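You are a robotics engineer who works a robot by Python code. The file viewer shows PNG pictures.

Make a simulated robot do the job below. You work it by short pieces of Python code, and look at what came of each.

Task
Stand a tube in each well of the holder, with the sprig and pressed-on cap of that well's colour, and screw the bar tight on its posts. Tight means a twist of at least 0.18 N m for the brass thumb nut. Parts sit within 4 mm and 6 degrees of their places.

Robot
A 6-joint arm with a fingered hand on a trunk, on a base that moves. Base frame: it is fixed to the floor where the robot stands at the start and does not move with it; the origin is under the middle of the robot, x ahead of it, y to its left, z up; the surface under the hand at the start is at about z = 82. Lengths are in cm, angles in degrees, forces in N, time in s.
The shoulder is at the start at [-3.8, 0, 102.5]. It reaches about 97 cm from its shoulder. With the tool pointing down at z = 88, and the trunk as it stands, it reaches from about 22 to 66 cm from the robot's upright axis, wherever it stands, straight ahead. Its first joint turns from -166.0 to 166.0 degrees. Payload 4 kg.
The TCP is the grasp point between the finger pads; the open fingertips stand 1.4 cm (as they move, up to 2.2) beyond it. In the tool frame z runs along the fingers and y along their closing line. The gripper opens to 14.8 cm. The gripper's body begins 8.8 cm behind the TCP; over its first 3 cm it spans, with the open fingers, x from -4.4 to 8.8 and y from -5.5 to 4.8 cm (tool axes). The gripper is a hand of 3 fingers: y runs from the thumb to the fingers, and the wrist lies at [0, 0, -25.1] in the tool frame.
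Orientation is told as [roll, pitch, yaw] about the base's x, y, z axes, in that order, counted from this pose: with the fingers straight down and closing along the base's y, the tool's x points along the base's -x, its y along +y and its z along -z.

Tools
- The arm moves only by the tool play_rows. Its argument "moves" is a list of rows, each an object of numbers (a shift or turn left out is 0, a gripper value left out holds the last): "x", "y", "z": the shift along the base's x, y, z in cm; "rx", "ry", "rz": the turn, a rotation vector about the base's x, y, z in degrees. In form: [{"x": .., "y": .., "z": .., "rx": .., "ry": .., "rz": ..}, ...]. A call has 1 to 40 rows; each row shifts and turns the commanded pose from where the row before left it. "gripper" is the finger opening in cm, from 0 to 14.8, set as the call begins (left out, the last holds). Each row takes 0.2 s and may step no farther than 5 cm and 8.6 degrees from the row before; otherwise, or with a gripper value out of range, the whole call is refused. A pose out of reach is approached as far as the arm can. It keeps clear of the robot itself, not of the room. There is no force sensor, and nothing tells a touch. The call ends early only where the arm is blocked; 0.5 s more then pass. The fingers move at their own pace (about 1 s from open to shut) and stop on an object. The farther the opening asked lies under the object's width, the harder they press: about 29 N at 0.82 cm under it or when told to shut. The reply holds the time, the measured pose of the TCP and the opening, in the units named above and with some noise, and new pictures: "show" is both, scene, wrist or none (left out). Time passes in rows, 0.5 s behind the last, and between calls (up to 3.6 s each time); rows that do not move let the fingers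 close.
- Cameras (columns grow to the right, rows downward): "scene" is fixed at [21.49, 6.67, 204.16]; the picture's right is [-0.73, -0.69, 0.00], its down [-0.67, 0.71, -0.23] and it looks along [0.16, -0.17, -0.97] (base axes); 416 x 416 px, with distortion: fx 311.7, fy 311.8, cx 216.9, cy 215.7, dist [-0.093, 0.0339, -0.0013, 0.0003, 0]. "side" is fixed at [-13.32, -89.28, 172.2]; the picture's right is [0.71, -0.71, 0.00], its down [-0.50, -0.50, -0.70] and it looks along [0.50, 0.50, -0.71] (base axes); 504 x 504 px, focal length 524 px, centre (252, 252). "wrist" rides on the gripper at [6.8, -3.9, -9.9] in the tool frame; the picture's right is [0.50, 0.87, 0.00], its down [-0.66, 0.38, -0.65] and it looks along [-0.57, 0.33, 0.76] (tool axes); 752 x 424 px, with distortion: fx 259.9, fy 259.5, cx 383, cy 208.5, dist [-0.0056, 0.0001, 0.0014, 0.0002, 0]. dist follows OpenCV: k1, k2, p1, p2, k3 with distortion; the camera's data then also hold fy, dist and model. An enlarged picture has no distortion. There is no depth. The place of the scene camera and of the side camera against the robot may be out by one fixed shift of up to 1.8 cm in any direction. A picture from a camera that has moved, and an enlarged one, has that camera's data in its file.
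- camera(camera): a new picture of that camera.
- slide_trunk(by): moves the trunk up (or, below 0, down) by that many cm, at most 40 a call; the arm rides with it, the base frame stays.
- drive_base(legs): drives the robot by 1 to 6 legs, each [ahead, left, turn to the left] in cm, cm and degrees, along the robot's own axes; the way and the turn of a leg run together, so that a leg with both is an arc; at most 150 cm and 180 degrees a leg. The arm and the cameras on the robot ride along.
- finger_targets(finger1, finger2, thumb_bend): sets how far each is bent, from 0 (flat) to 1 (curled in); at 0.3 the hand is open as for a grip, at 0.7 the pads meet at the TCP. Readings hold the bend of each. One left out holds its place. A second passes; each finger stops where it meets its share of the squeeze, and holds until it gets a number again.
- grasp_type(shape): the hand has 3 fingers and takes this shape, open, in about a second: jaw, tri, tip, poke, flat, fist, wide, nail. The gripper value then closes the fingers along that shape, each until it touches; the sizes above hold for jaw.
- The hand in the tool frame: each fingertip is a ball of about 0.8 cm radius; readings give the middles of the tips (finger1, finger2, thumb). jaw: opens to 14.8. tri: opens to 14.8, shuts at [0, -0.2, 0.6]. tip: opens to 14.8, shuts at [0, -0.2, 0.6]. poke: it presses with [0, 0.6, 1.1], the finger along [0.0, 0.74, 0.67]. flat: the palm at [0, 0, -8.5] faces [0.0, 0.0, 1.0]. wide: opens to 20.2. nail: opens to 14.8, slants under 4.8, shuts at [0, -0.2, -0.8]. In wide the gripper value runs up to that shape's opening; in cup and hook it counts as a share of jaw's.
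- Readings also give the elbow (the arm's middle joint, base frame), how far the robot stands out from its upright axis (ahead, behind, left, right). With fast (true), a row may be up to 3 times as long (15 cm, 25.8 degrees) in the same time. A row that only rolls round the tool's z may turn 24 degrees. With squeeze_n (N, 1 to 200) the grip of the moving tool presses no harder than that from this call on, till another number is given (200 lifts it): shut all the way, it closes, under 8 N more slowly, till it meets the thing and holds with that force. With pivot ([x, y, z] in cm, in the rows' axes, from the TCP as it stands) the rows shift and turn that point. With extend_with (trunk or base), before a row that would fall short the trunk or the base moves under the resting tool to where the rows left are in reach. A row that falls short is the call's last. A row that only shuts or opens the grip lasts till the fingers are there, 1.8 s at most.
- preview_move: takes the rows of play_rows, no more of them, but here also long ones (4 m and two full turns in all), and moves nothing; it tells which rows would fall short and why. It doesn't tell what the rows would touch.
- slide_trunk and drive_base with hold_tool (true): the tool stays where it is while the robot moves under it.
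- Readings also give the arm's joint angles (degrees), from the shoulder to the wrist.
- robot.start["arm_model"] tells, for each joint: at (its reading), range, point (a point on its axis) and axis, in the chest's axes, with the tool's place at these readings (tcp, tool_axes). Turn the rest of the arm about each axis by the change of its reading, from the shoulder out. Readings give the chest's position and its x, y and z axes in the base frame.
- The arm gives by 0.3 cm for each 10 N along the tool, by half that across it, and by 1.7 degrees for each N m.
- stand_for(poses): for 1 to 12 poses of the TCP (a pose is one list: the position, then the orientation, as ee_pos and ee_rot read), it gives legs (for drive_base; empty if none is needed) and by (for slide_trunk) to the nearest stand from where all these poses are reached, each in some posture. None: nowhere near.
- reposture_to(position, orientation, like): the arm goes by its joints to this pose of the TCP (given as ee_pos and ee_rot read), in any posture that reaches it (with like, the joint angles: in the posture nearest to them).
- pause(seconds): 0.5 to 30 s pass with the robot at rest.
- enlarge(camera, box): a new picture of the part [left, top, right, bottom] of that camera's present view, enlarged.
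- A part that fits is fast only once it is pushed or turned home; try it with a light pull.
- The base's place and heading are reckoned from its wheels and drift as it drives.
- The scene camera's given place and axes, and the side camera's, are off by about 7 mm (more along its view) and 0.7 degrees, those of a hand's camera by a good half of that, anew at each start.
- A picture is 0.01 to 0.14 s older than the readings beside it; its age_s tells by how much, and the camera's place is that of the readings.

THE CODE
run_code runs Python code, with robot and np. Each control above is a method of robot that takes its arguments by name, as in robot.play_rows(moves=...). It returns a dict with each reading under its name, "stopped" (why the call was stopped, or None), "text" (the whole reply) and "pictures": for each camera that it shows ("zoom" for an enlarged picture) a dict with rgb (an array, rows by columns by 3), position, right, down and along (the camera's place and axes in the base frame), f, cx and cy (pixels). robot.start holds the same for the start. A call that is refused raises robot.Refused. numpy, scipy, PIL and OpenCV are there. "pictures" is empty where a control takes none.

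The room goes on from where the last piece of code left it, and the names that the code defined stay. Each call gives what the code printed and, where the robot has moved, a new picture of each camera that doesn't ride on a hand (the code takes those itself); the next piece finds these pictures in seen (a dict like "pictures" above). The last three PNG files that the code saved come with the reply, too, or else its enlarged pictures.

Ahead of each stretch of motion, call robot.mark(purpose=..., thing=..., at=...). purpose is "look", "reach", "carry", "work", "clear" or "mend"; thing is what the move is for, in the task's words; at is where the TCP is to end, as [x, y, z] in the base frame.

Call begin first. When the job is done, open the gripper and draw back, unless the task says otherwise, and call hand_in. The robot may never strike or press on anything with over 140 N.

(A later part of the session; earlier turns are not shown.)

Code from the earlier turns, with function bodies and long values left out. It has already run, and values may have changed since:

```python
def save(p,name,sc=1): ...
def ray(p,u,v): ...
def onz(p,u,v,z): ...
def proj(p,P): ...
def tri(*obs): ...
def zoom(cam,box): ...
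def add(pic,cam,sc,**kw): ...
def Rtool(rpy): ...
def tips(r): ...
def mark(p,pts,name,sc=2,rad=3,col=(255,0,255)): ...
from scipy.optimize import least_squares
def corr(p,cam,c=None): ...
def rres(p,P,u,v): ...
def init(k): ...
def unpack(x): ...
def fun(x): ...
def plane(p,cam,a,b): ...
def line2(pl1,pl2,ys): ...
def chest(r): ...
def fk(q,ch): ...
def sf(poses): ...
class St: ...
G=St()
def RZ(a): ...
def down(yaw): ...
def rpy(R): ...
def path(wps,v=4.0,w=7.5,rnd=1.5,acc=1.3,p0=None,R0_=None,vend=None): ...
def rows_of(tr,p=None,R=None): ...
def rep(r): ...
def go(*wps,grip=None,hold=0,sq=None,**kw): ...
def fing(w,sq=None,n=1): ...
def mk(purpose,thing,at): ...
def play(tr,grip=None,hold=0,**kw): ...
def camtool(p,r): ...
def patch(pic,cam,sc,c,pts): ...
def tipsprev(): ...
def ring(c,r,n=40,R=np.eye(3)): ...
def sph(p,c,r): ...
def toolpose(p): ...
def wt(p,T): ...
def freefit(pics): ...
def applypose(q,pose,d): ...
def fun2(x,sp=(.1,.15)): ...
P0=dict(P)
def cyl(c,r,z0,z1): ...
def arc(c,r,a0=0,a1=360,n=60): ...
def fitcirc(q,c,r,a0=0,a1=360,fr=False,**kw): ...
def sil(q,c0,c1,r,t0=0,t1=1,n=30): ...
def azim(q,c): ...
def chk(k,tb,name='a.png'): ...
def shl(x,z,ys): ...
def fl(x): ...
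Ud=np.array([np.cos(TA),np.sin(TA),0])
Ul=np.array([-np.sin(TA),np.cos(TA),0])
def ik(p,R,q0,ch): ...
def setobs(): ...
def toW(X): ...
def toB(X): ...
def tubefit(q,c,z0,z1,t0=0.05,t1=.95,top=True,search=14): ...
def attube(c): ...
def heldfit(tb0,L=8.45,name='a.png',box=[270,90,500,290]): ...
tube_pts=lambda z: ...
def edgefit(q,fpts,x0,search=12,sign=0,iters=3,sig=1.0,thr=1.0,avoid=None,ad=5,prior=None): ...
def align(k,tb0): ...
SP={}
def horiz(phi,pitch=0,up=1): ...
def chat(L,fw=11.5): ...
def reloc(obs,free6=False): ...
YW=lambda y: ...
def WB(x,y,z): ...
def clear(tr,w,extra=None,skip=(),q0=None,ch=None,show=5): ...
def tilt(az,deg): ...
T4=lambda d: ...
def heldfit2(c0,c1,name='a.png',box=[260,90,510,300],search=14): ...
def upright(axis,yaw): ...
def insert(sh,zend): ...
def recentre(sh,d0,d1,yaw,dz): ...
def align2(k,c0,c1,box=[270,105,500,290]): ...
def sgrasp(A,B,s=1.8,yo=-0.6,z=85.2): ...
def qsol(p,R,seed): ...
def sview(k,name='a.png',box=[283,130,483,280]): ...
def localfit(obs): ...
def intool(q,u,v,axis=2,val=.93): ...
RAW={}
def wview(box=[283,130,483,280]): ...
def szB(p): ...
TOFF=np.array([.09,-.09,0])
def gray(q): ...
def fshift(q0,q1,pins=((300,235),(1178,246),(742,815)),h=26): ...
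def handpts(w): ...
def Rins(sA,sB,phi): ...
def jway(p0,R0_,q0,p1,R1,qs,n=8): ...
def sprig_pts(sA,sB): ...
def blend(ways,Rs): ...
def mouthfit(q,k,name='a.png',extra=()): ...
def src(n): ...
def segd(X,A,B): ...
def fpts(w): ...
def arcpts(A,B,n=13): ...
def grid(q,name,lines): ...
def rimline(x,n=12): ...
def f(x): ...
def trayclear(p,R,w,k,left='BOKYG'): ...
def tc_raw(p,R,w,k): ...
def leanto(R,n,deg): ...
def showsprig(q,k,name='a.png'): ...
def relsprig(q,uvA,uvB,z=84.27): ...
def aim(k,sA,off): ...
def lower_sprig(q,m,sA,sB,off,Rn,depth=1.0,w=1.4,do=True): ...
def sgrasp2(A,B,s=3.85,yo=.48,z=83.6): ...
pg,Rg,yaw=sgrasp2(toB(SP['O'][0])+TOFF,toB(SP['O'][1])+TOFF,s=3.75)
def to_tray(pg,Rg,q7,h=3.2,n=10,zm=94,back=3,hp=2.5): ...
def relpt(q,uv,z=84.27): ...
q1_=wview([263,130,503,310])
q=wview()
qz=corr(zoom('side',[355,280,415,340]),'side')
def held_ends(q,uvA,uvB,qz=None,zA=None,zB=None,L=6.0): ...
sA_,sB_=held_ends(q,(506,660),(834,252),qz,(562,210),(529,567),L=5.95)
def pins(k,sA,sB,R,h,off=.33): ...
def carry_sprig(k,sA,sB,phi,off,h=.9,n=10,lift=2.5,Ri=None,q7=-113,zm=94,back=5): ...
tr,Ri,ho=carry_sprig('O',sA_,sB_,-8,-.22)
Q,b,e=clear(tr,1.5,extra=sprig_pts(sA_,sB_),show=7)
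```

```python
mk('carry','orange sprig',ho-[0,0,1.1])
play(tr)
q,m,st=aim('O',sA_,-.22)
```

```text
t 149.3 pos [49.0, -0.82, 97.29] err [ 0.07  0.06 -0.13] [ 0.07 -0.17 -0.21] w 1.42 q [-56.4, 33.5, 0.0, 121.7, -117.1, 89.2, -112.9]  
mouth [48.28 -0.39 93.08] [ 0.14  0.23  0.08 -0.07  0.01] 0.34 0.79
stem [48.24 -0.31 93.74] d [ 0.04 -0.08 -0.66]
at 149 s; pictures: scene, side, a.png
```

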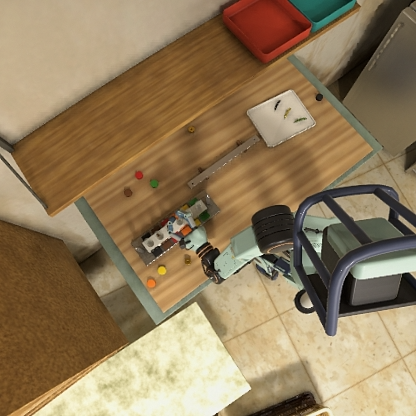

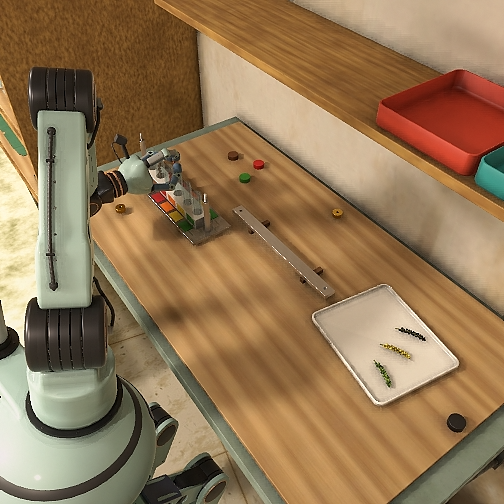

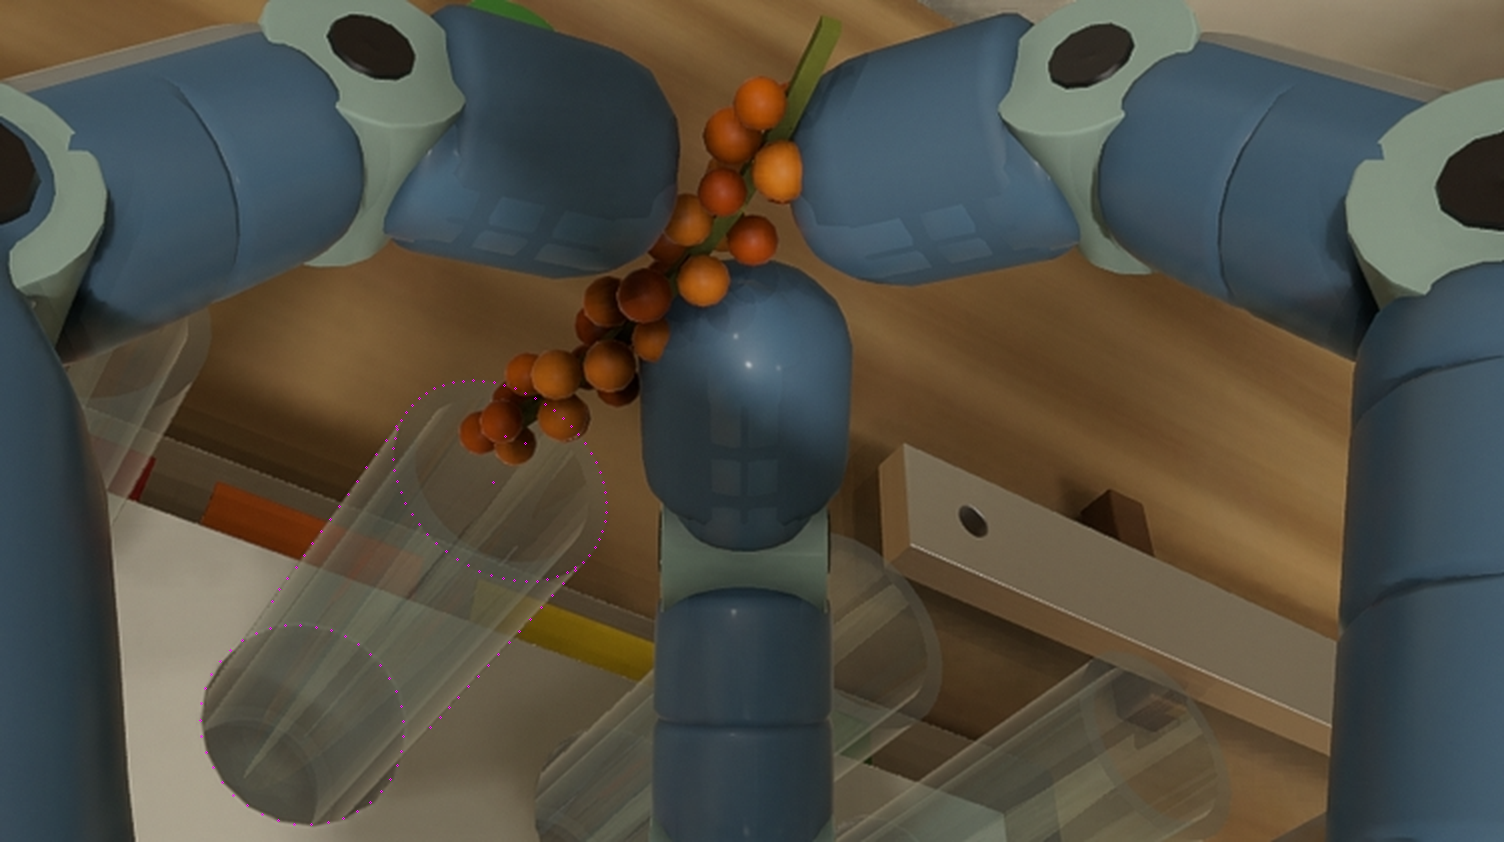

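```python
sA_=sA_+[0,-.07,0]
tr=lower_sprig(q,m,sA_,sB_,-.2,G.R,depth=.3)
q_=wview([283,170,483,320]);save(q_,'b.png',1)
mk('clear','orange sprig',G.p)
fing(2.3)
q=wview([283,170,483,320]);save(q,'a.png',1)
```

```text
2 rows; ikerr 0.00 far 41.5 qmin [ -56.   34.  122. -118.   89. -112.] qmax [ -56.   34.  122. -117.   89. -112.] dq 0.8 [('tO', (0.09, 1)), ('tY', (0.11, 1)), ('tR', (2.29, 1)), ('block', (3.15, 1))]
1 rows; ikerr 0.00 far 41.5 qmin [ -56.   34.  122. -118.   89. -112.] qmax [ -56.   34.  122. -118.   89. -112.] dq 0 [('tY', (-0.13, 0)), ('tO', (0.14, 0)), ('tR', (2.26, 0))]
t 150.2 pos [49.05, -0.99, 96.36] err [ 0.08  0.05 -0.1 ] [ 0.08 -0.17 -0.01] w 1.48 q [-56.0, 34.8, 0.0, 121.7, -117.5, 89.6, -111.7]  
t 151.3 pos [49.05, -1.01, 96.38] err [ 0.08  0.03 -0.08] [-0.01 -0.13 -0.11] w 2.23 q [-56.0, 34.7, 0.0, 121.7, -117.5, 89.6, -111.8]
at 151 s; pictures: scene, side, b.png, a.png
```

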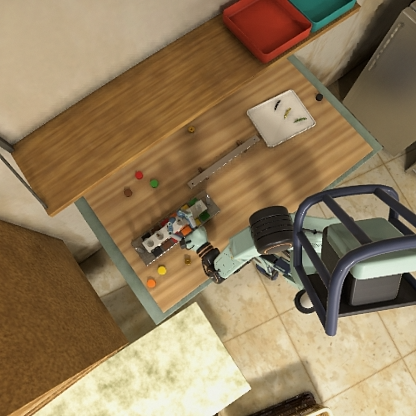

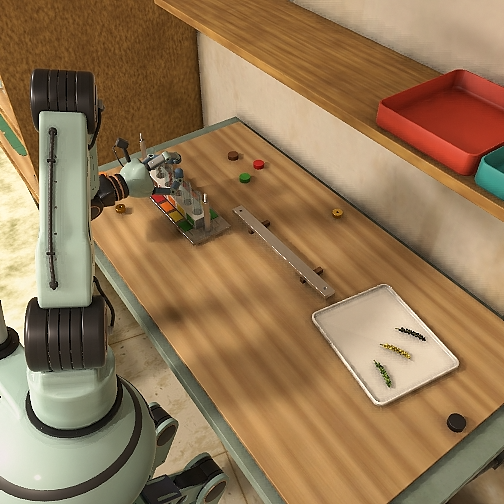

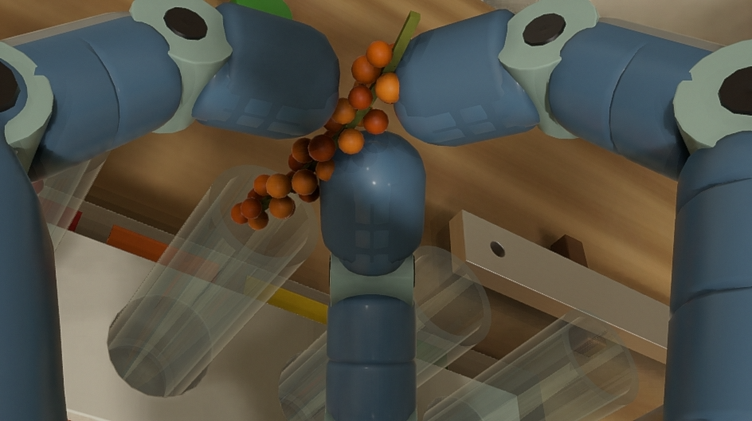

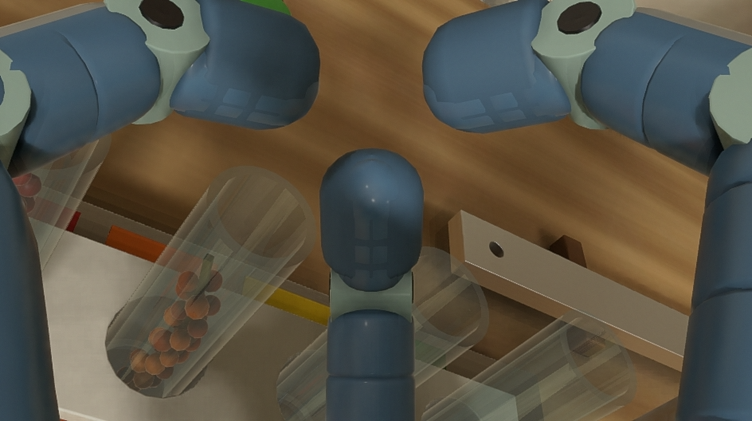

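```python
pg,Rg,yaw=sgrasp2(toB(SP['Y'][0])+TOFF,toB(SP['Y'][1])+TOFF,s=3.78)
tr=to_tray(pg,Rg,-58,zm=94,back=5);Q,b,e=clear(tr,2.3,show=7)
assert b['shelf'][0]>1.5 and b['studR'][0]>1.5 and b['tG'][0]>1
mk('reach','yellow sprig',pg)
play(tr)
q=wview([263,130,503,310])
def showsprig(q,k,name='a.png'):
    a,B=toolpose(RAW[id(q)]);X=toB(arcpts(*SP[k][:2],9))+TOFF;X[:,2]=84.3
    mark(q,X+a-G.p,name,rad=3)
showsprig(q,'Y')
```

```text
35 rows; ikerr 0.00 far 59.0 qmin [ -60.   16.   83. -117.   56. -115.] qmax [ 37.  33. 123.   8.  94. -58.] dq 7.8 [('tY', (0.13, 0)), ('tO', (0.6, 0)), ('tray', (2.5, 34)), ('tR', (3.19, 0)), ('table', (3.45, 34)), ('shelf', (3.52, 27)), ('block', (3.71, 0))]
t 158.9 pos [49.37, -65.45, 86.75] err [-0.01 -0.05 -0.05] [ 0.13  0.25 -0.16] w 2.28 q [36.5, 32.9, 0.0, 82.2, 7.7, 56.8, -57.7]
at 159 s; pictures: scene, side, a.png
```

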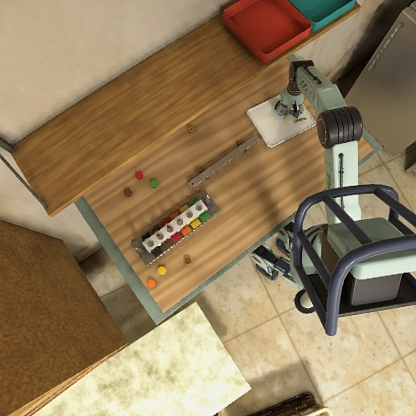

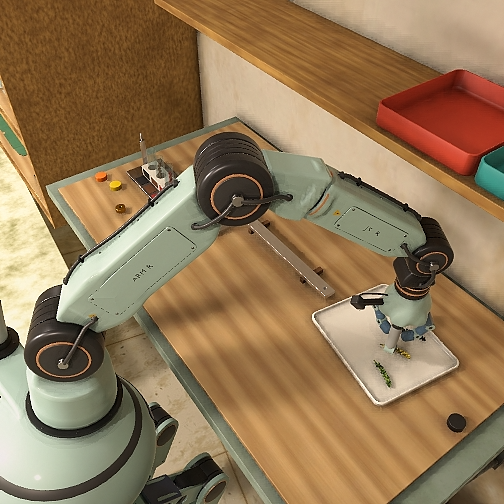

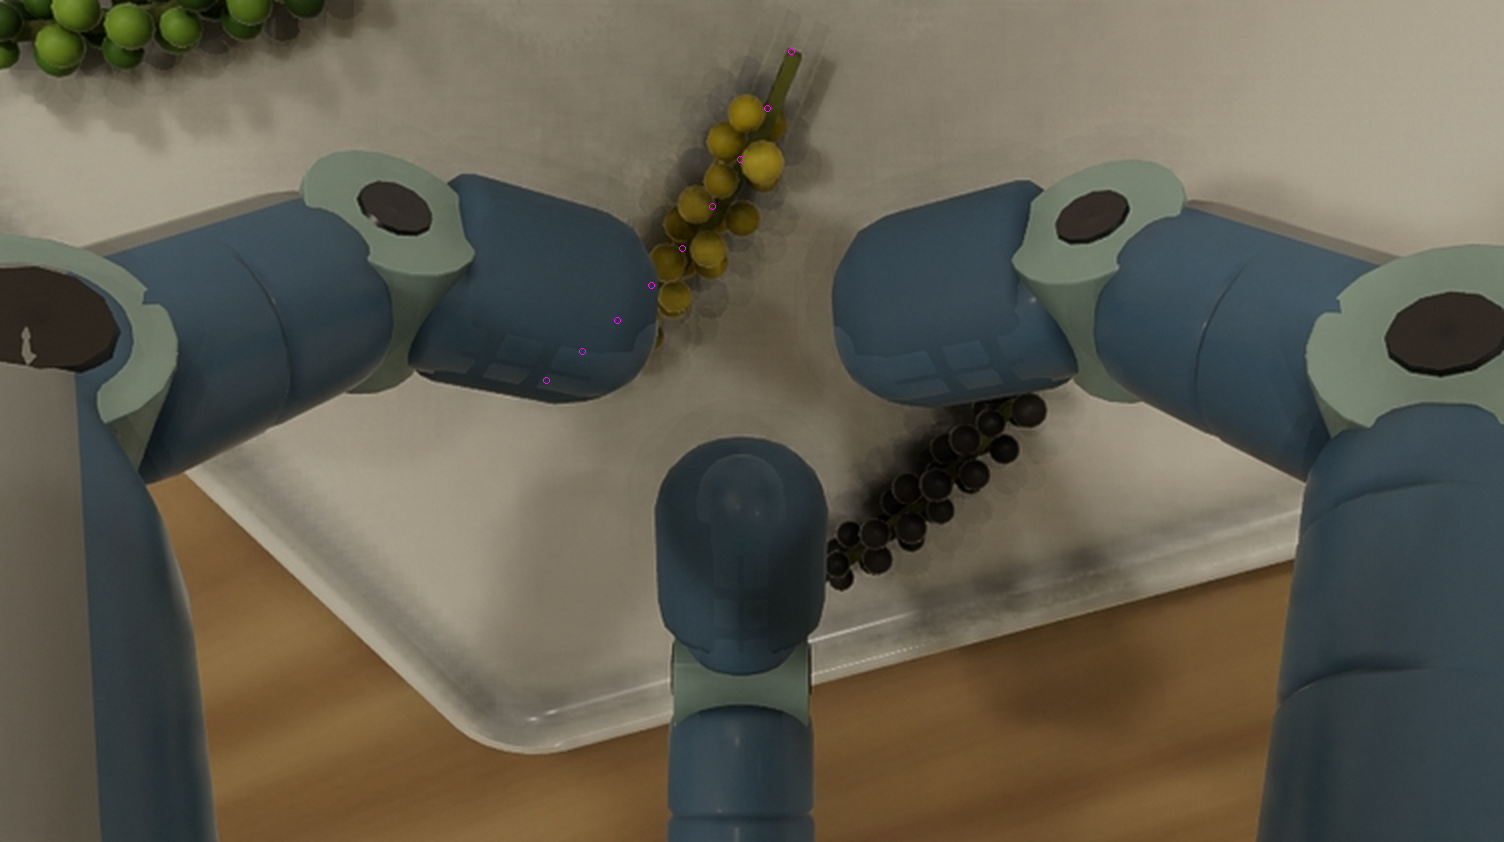

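```python
PINS=((395,208),(1092,216),(742,690))
def pick_down(pg,q,dz=.27):
    go((pg+[0,0,.9],None,1.5),(pg-[0,0,dz],None,.5),rnd=.3)
    q1=wview([263,130,503,310]);sh=fshift(q,q1,pins=((420,215),(1070,225),(742,640)));print('finger shift',sh);save(q1,'c.png',1)
    return q1,sh
q1_,sh=pick_down(pg,q)
print(G.r['fingertips'])
```

```text
t 160.3 pos [49.23, -65.5, 83.61] err [-0.15 -0.1   0.28] [ 0.07  0.13 -0.06] w 2.35 q [36.2, 35.2, 0.0, 83.9, 8.1, 52.6, -58.1]  
finger shift [(1, 1, 0.84), (-1, 1, 0.93), (0, 0, 0.99)]
[[1.59, 0.96, -0.88], [-1.72, 0.87, -0.92], [0.02, -1.88, -0.91]]
at 160 s; pictures: scene, side, c.png
```

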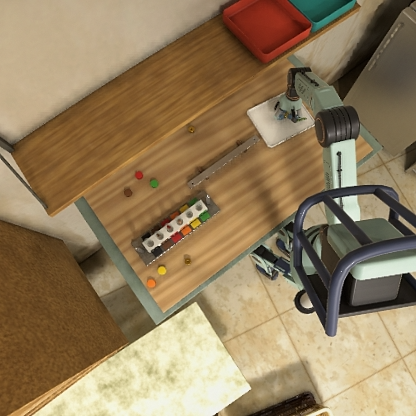

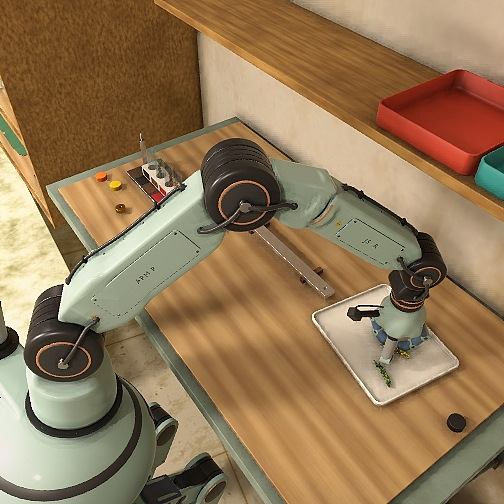

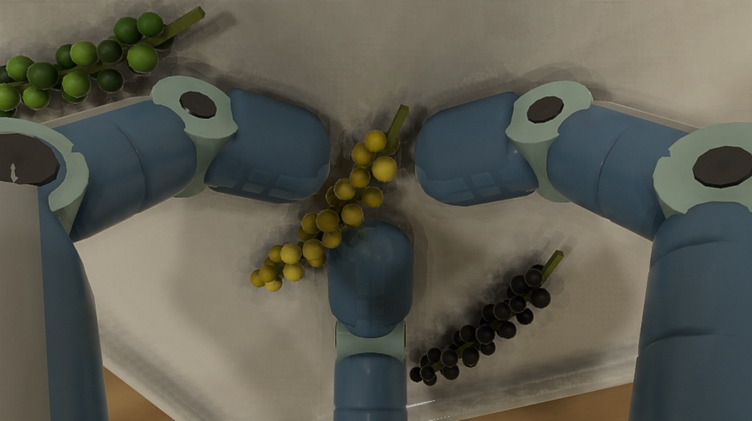

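```python
fing(0,sq=5)
mk('carry','yellow sprig',toB(P0['wY'])+[0,0,9])
play([(G.p+[0,0,.8*i],G.R) for i in range(1,5)])
print(G.r['fingertips'])
q=wview();save(q,'a.png',2)
```

```text
t 161.0 pos [49.25, -65.52, 83.59] err [-0.13 -0.12  0.26] [ 0.19  0.06 -0.06] w 1.72 q [36.2, 35.2, 0.0, 83.9, 8.1, 52.5, -58.1]  
t 162.2 pos [49.46, -65.28, 86.59] err [0.08 0.12 0.06] [ 0.16  0.16 -0.06] w 1.42 q [36.4, 32.8, 0.0, 82.8, 7.7, 56.2, -57.6]  
[[1.1, 0.71, -0.82], [-1.03, 0.62, -0.93], [-0.02, -1.48, -0.91]]
at 162 s; pictures: scene, side, a.png
```

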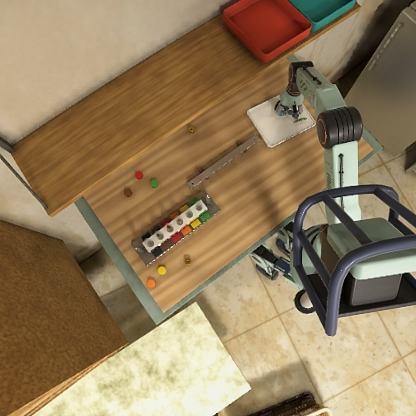

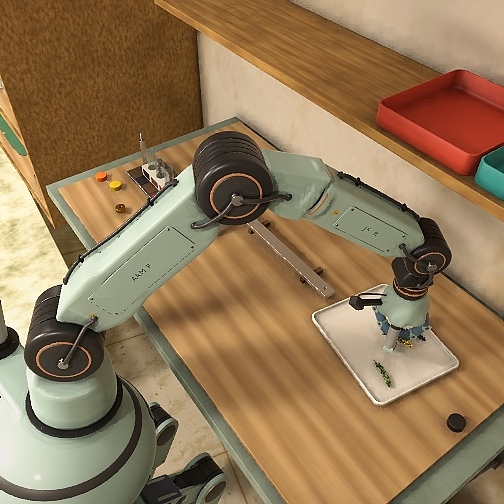

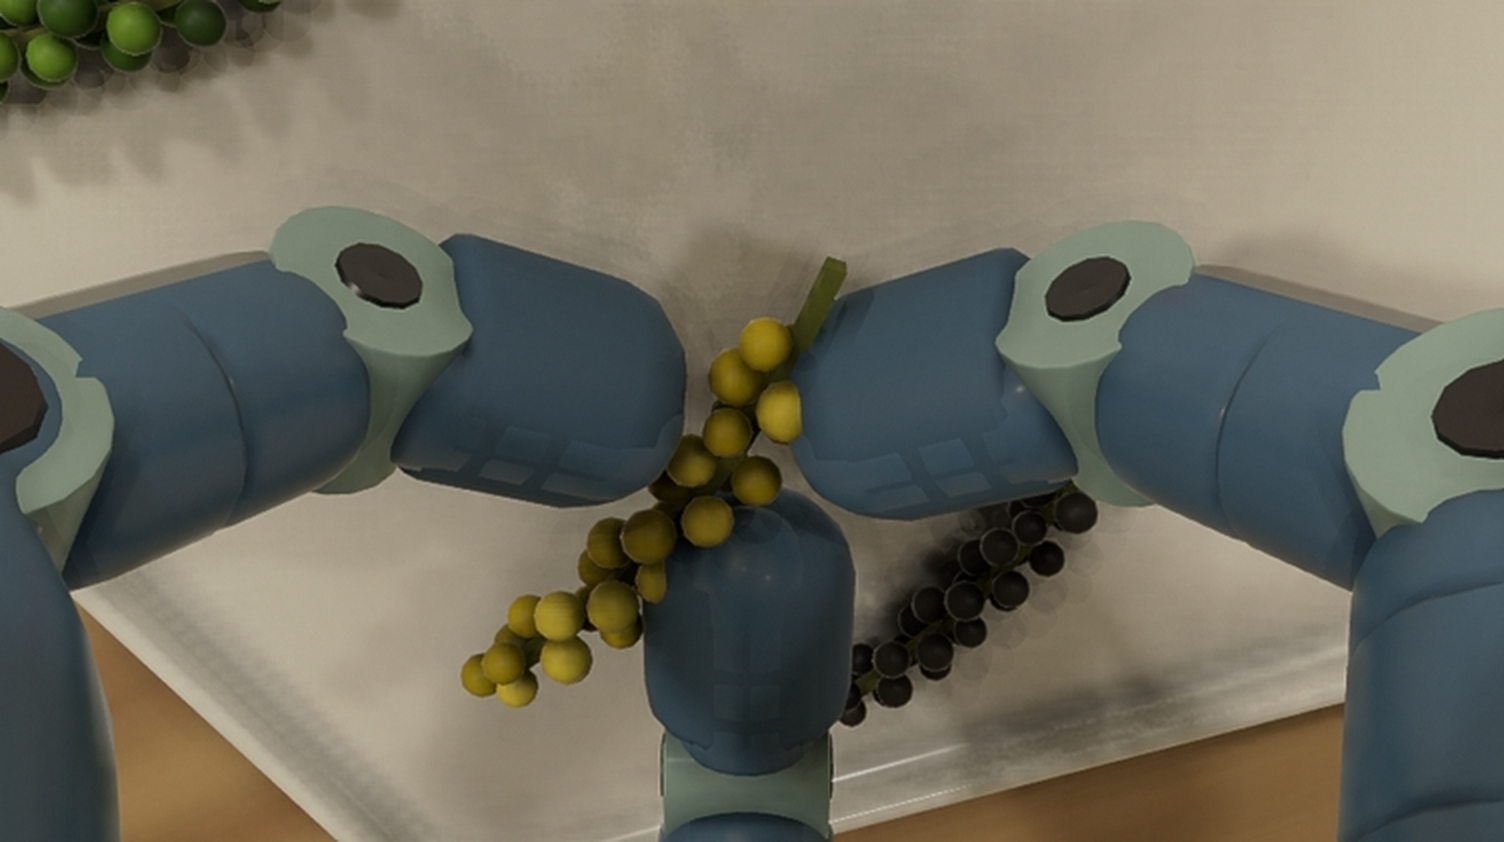

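```python
sA_,sB_=held_ends(q,(501,675),(835,264),L=5.93)
tr,Ri,ho=carry_sprig('Y',sA_,sB_,-10,-.15)
Q,b,e=clear(tr,1.45,extra=sprig_pts(sA_,sB_),show=7);print(Q[-1].round())
assert b['shelf'][0]>1.5 and b['studR'][0]>1.0 and Q[:,3].max()<145
mk('carry','yellow sprig',ho-[0,0,1.1])
play(tr)
q,m,st=aim('Y',sA_,-.15)
```

```text
A [-3.6  -0.75 -0.84] B [ 2.33 -0.49 -0.85] L 5.93 shift [0. 0. 0.] cost 0.0
35 rows; ikerr 0.00 far 58.4 qmin [ -58.   17.   85. -118.   56. -111.] qmax [ 37.  31. 132.   8.  95. -58.] dq 7.8 [('tG', (0.53, 34)), ('tY', (0.7, 34)), ('tO', (2.67, 34)), ('tray', (2.84, 0)), ('shelf', (3.39, 6)), ('table', (3.8, 0)), ('studR', (4.09, 29))]
[ -54.   31.    0.  129. -118.   91. -109.]
t 169.6 pos [48.47, -5.6, 97.22] err [ 0.2  -0.12 -0.3 ] [ 0.17  0.01 -0.4 ] w 1.37 q [-53.7, 31.0, 0.0, 128.1, -117.6, 91.0, -109.1]  
mouth [47.47 -4.98 93.21] [ 0.05  0.17  0.21  0.04 -0.02] 0.19 0.78
stem [47.68 -5.05 93.84] d [-0.21  0.07 -0.63]
at 170 s; pictures: scene, side, a.png
```

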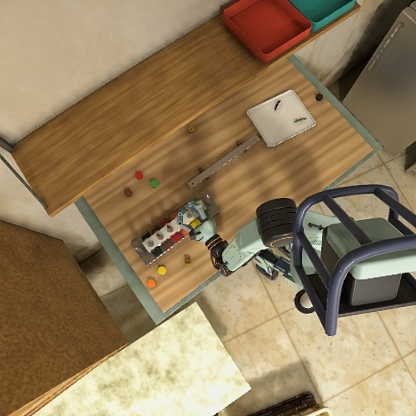

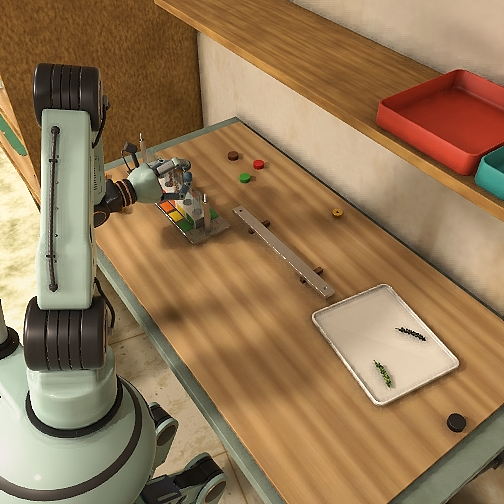

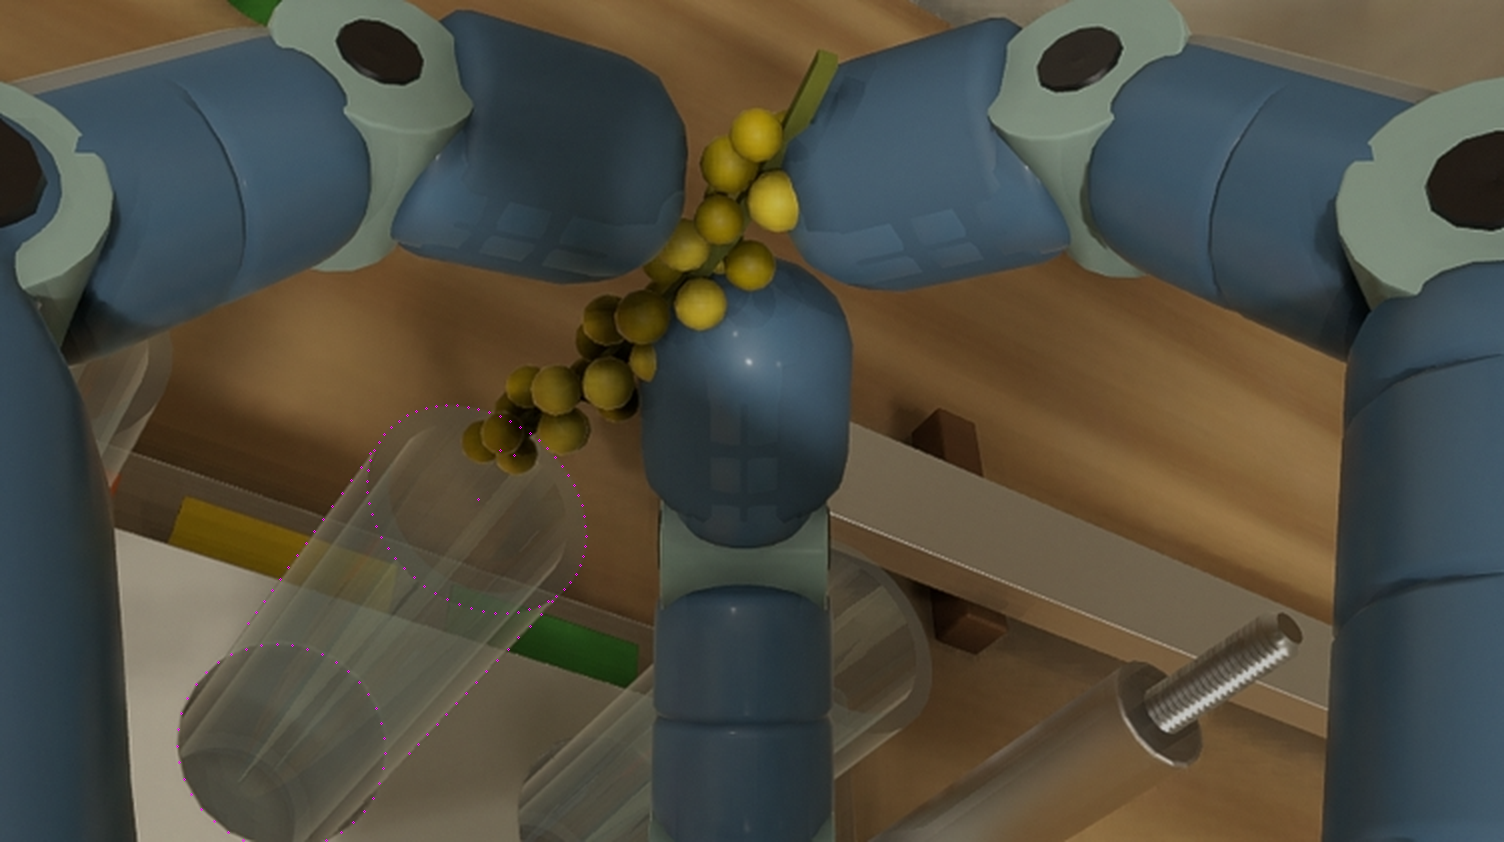

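```python
sA_=sA_+[0,-.02,.04]
tr=lower_sprig(q,m,sA_,sB_,-.15,G.R,depth=.35)
q_=wview([283,170,483,320]);save(q_,'b.png',1)
mk('clear','yellow sprig',G.p)
fing(2.3)
q=wview([283,170,483,320]);save(q,'a.png',1)
```

```text
2 rows; ikerr 0.00 far 38.2 qmin [ -54.   31.  129. -118.   92. -108.] qmax [ -54.   32.  129. -118.   92. -108.] dq 1.0 [('tY', (0.07, 1)), ('tG', (0.39, 1)), ('tO', (2.32, 1)), ('block', (3.28, 1))]
1 rows; ikerr 0.00 far 38.2 qmin [ -54.   32.  129. -118.   92. -108.] qmax [ -54.   32.  129. -118.   92. -108.] dq 0 [('tG', (0.1, 0)), ('tY', (0.12, 0)), ('tO', (2.29, 0))]
t 170.3 pos [48.14, -5.45, 96.29] err [ 0.11 -0.04 -0.24] [ 0.18  0.05 -0.3 ] w 1.38 q [-54.0, 32.6, 0.0, 127.9, -117.4, 91.7, -107.9]  
t 171.3 pos [48.13, -5.46, 96.32] err [ 0.1  -0.05 -0.21] [ 0.18  0.06 -0.3 ] w 2.22 q [-54.0, 32.5, 0.0, 128.0, -117.4, 91.7, -107.9]
at 171 s; pictures: scene, side, b.png, a.png
```

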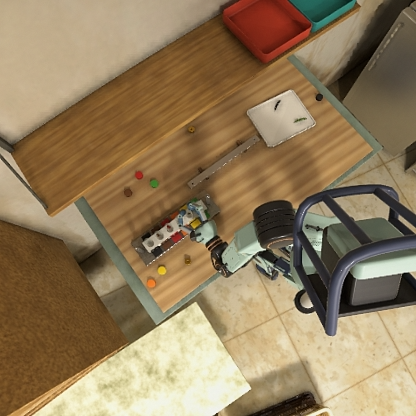

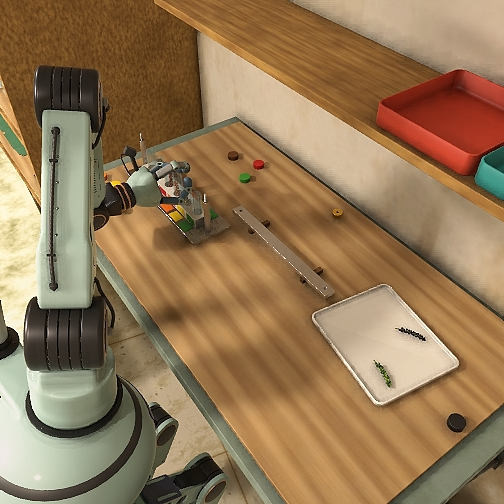

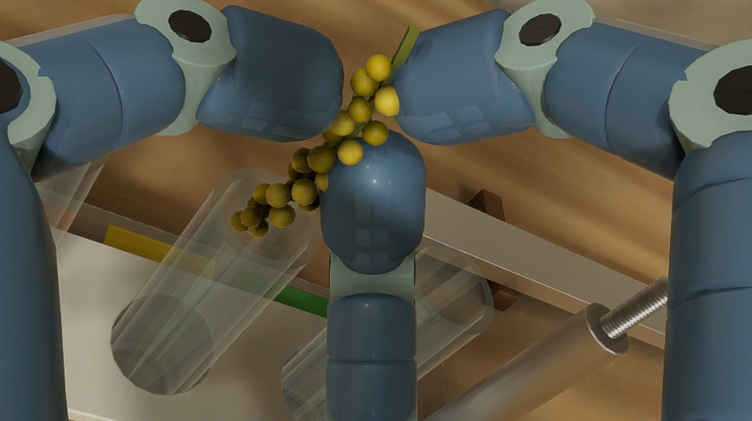

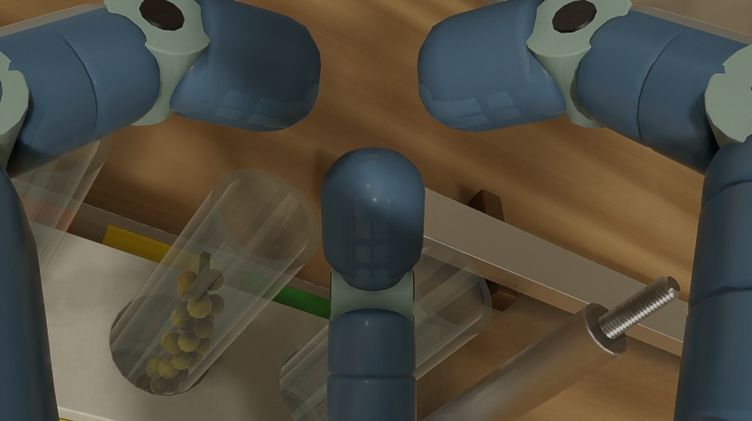

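```python
pg,Rg,yaw=sgrasp2(toB(SP['G'][0])+TOFF,toB(SP['G'][1])+TOFF,s=3.78)
tr=to_tray(pg,Rg,-24,zm=94,back=2);Q,b,e=clear(tr,2.3,show=7)
assert b['shelf'][0]>1.5 and b['studR'][0]>1.5
mk('reach','green sprig',pg)
play(tr)
q=wview([263,130,503,310]);showsprig(q,'G')
```

```text
38 rows; ikerr 0.00 far 55.7 qmin [ -58.   18.   91. -117.   52. -111.] qmax [ 42.  31. 130.   9.  95. -24.] dq 7.8 [('tG', (0.43, 0)), ('tY', (0.61, 0)), ('tO', (3.25, 0)), ('table', (3.45, 37)), ('block', (3.86, 0)), ('studR', (3.95, 4)), ('tray', (3.97, 37))]
t 179.4 pos [44.0, -67.08, 86.7] err [ 0.12  0.08 -0.1 ] [-0.13 -0.05  0.09] w 2.27 q [41.3, 28.5, 0.0, 91.5, 9.0, 52.1, -23.2]
at 179 s; pictures: scene, side, a.png
```

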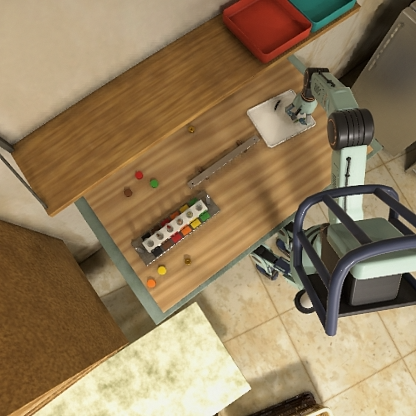

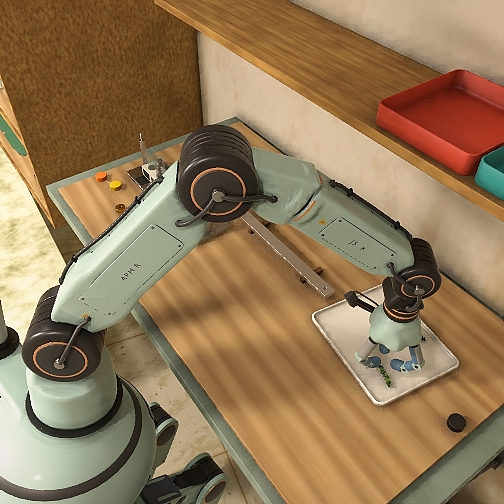

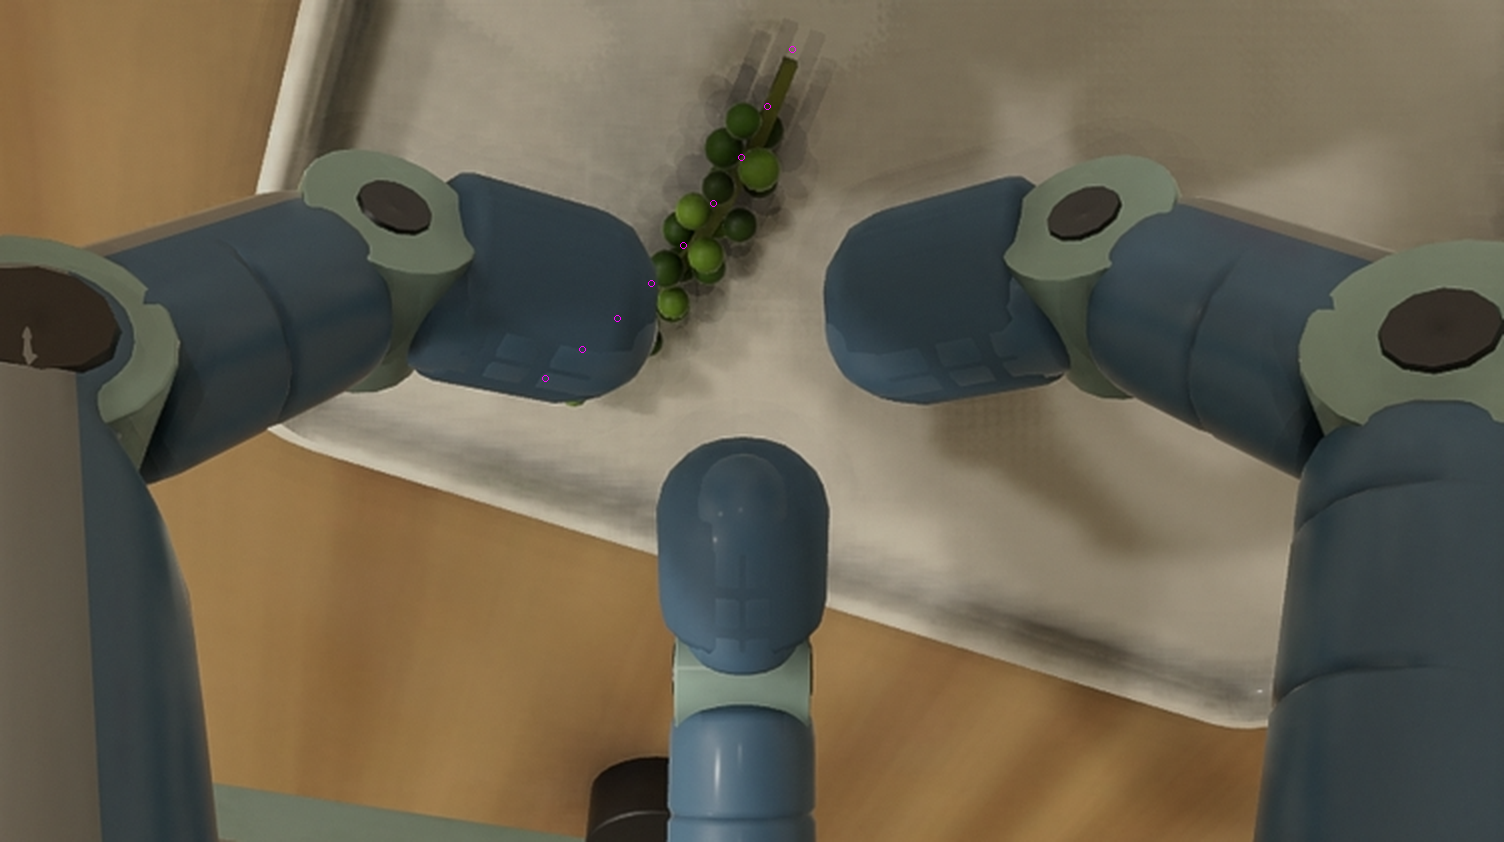

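```python
q1_,sh=pick_down(pg-.04*Rg[:,0],q,dz=.22)
e_=np.array(G.r['ee_pos'])-G.p
if any(abs(s_[0])+abs(s_[1])>0 for s_ in sh) or e_[2]>.1:
    fing(0,sq=5)
    mk('carry','green sprig',toB(P0['wG'])+[0,0,9])
    play([(G.p+[0,0,.8*i],G.R) for i in range(1,5)])
    print(G.r['fingertips'])
    q=wview();save(q,'a.png',2)
```

```text
t 180.9 pos [43.91, -67.32, 83.56] err [ 0.05 -0.13  0.18] [-0.17 -0.14  0.09] w 2.34 q [41.1, 31.4, 0.0, 92.5, 9.5, 48.1, -24.0]  
finger shift [(1, 1, 0.75), (0, 1, 0.89), (0, 1, 0.99)]
t 181.6 pos [43.98, -67.29, 83.45] err [ 0.12 -0.1   0.07] [-0.17 -0.14  0.09] w 1.84 q [41.1, 31.4, 0.0, 92.5, 9.5, 48.1, -23.9]  
t 182.8 pos [44.0, -67.21, 86.58] err [ 0.14 -0.02  0.  ] [-0.17 -0.14  0.09] w 1.43 q [41.4, 28.7, 0.0, 91.6, 9.0, 51.7, -23.5]  
[[1.03, 0.58, -0.88], [-1.17, 0.74, -0.85], [0.04, -1.47, -0.89]]
at 183 s; pictures: scene, side, c.png, a.png
```

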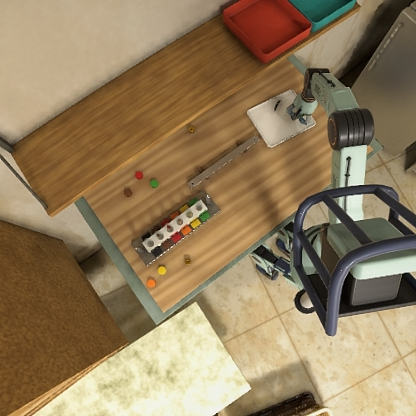

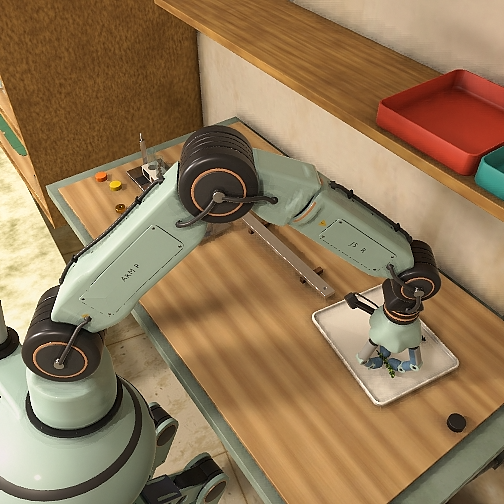

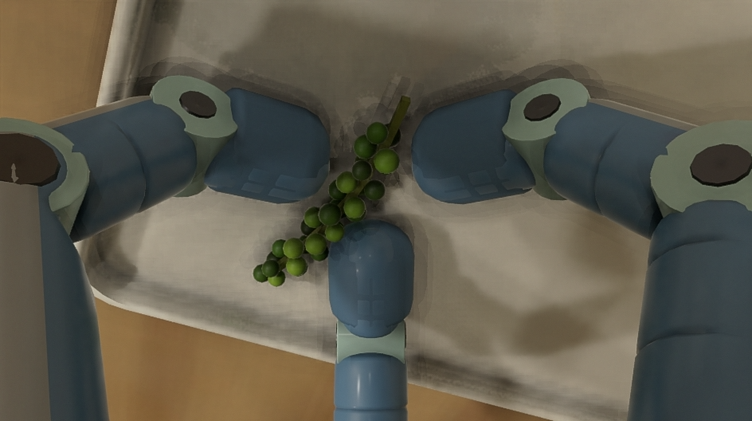

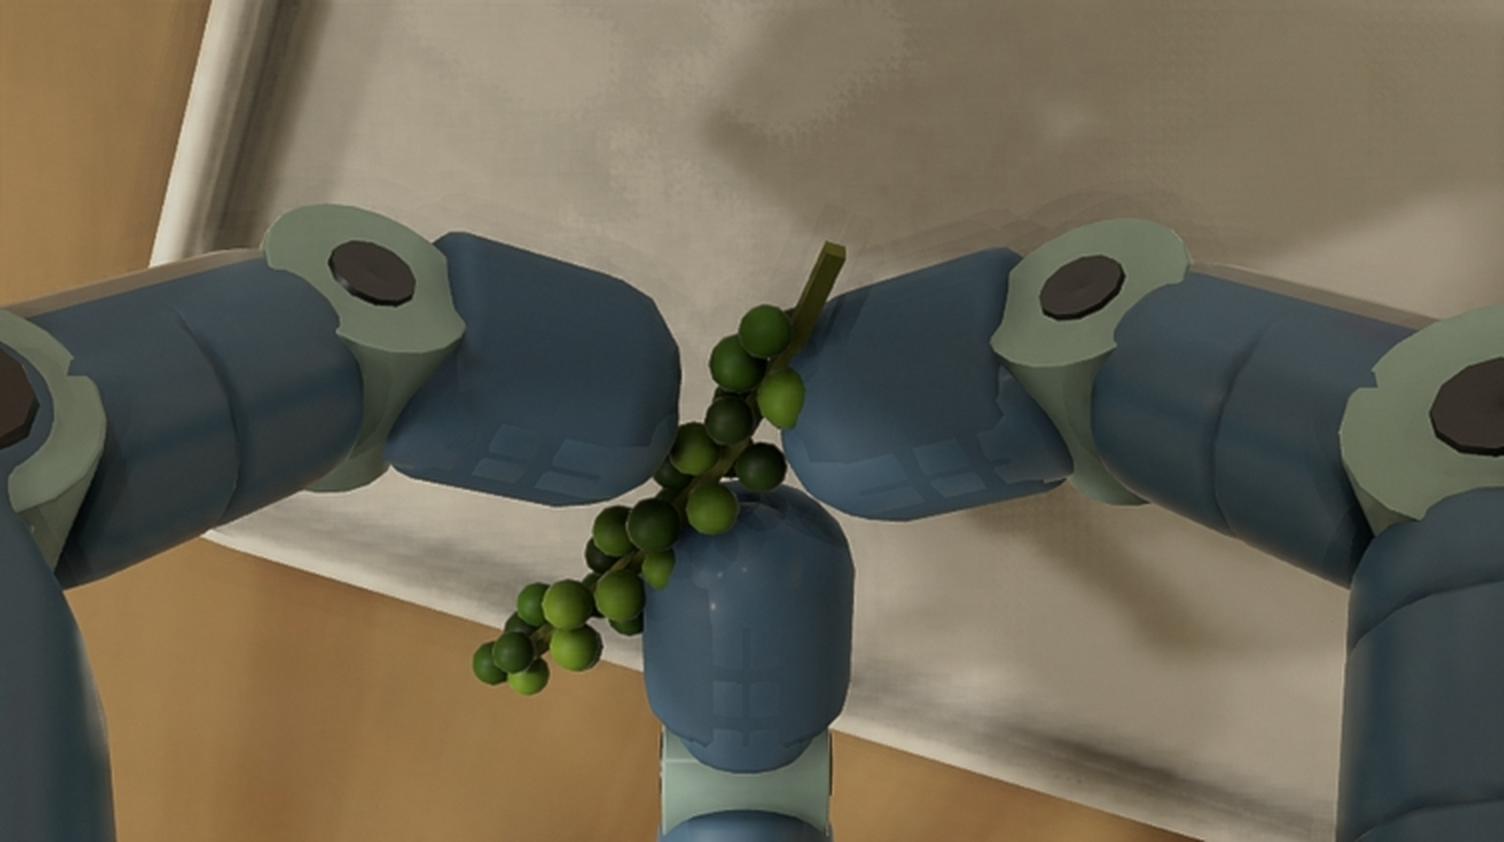

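```python
sA_,sB_=held_ends(q,(512,663),(835,248),L=5.93)
tr,Ri,ho=carry_sprig('G',sA_,sB_,-12,-.15,back=2)
Q,b,e=clear(tr,1.45,extra=sprig_pts(sA_,sB_),show=7);print(Q[-1].round())
assert b['shelf'][0]>1.5 and b['studR'][0]>.8 and Q[:,3].max()<145
mk('carry','green sprig',ho-[0,0,1.1])
play(tr)
q,m,st=aim('G',sA_,-.15)
```

```text
A [-3.45 -0.7  -0.78] B [ 2.48 -0.59 -0.9 ] L 5.93 shift [0. 0. 0.] cost 0.0
38 rows; ikerr 0.00 far 55.1 qmin [ -57.   18.   93. -118.   52. -107.] qmax [ 42.  28. 138.   9.  93. -24.] dq 8.0 [('tG', (0.53, 37)), ('postR', (0.87, 37)), ('studR', (1.03, 36)), ('tY', (2.68, 37)), ('table', (3.86, 0)), ('block', (4.08, 37)), ('tO', (4.24, 37))]
[ -51.   28.    0.  135. -118.   91. -104.]
t 190.8 pos [47.56, -10.06, 97.43] err [0.08 0.01 0.09] [ 0.1  -0.45 -0.21] w 1.39 q [-51.1, 28.0, 0.0, 134.4, -118.1, 91.6, -104.3]  
mouth [46.67 -9.5  93.09] [0.02 0.17 0.09 0.01 0.05] 0.26 0.78
stem [46.78 -9.41 94.01] d [-0.11 -0.09 -0.91]
at 191 s; pictures: scene, side, a.png
```

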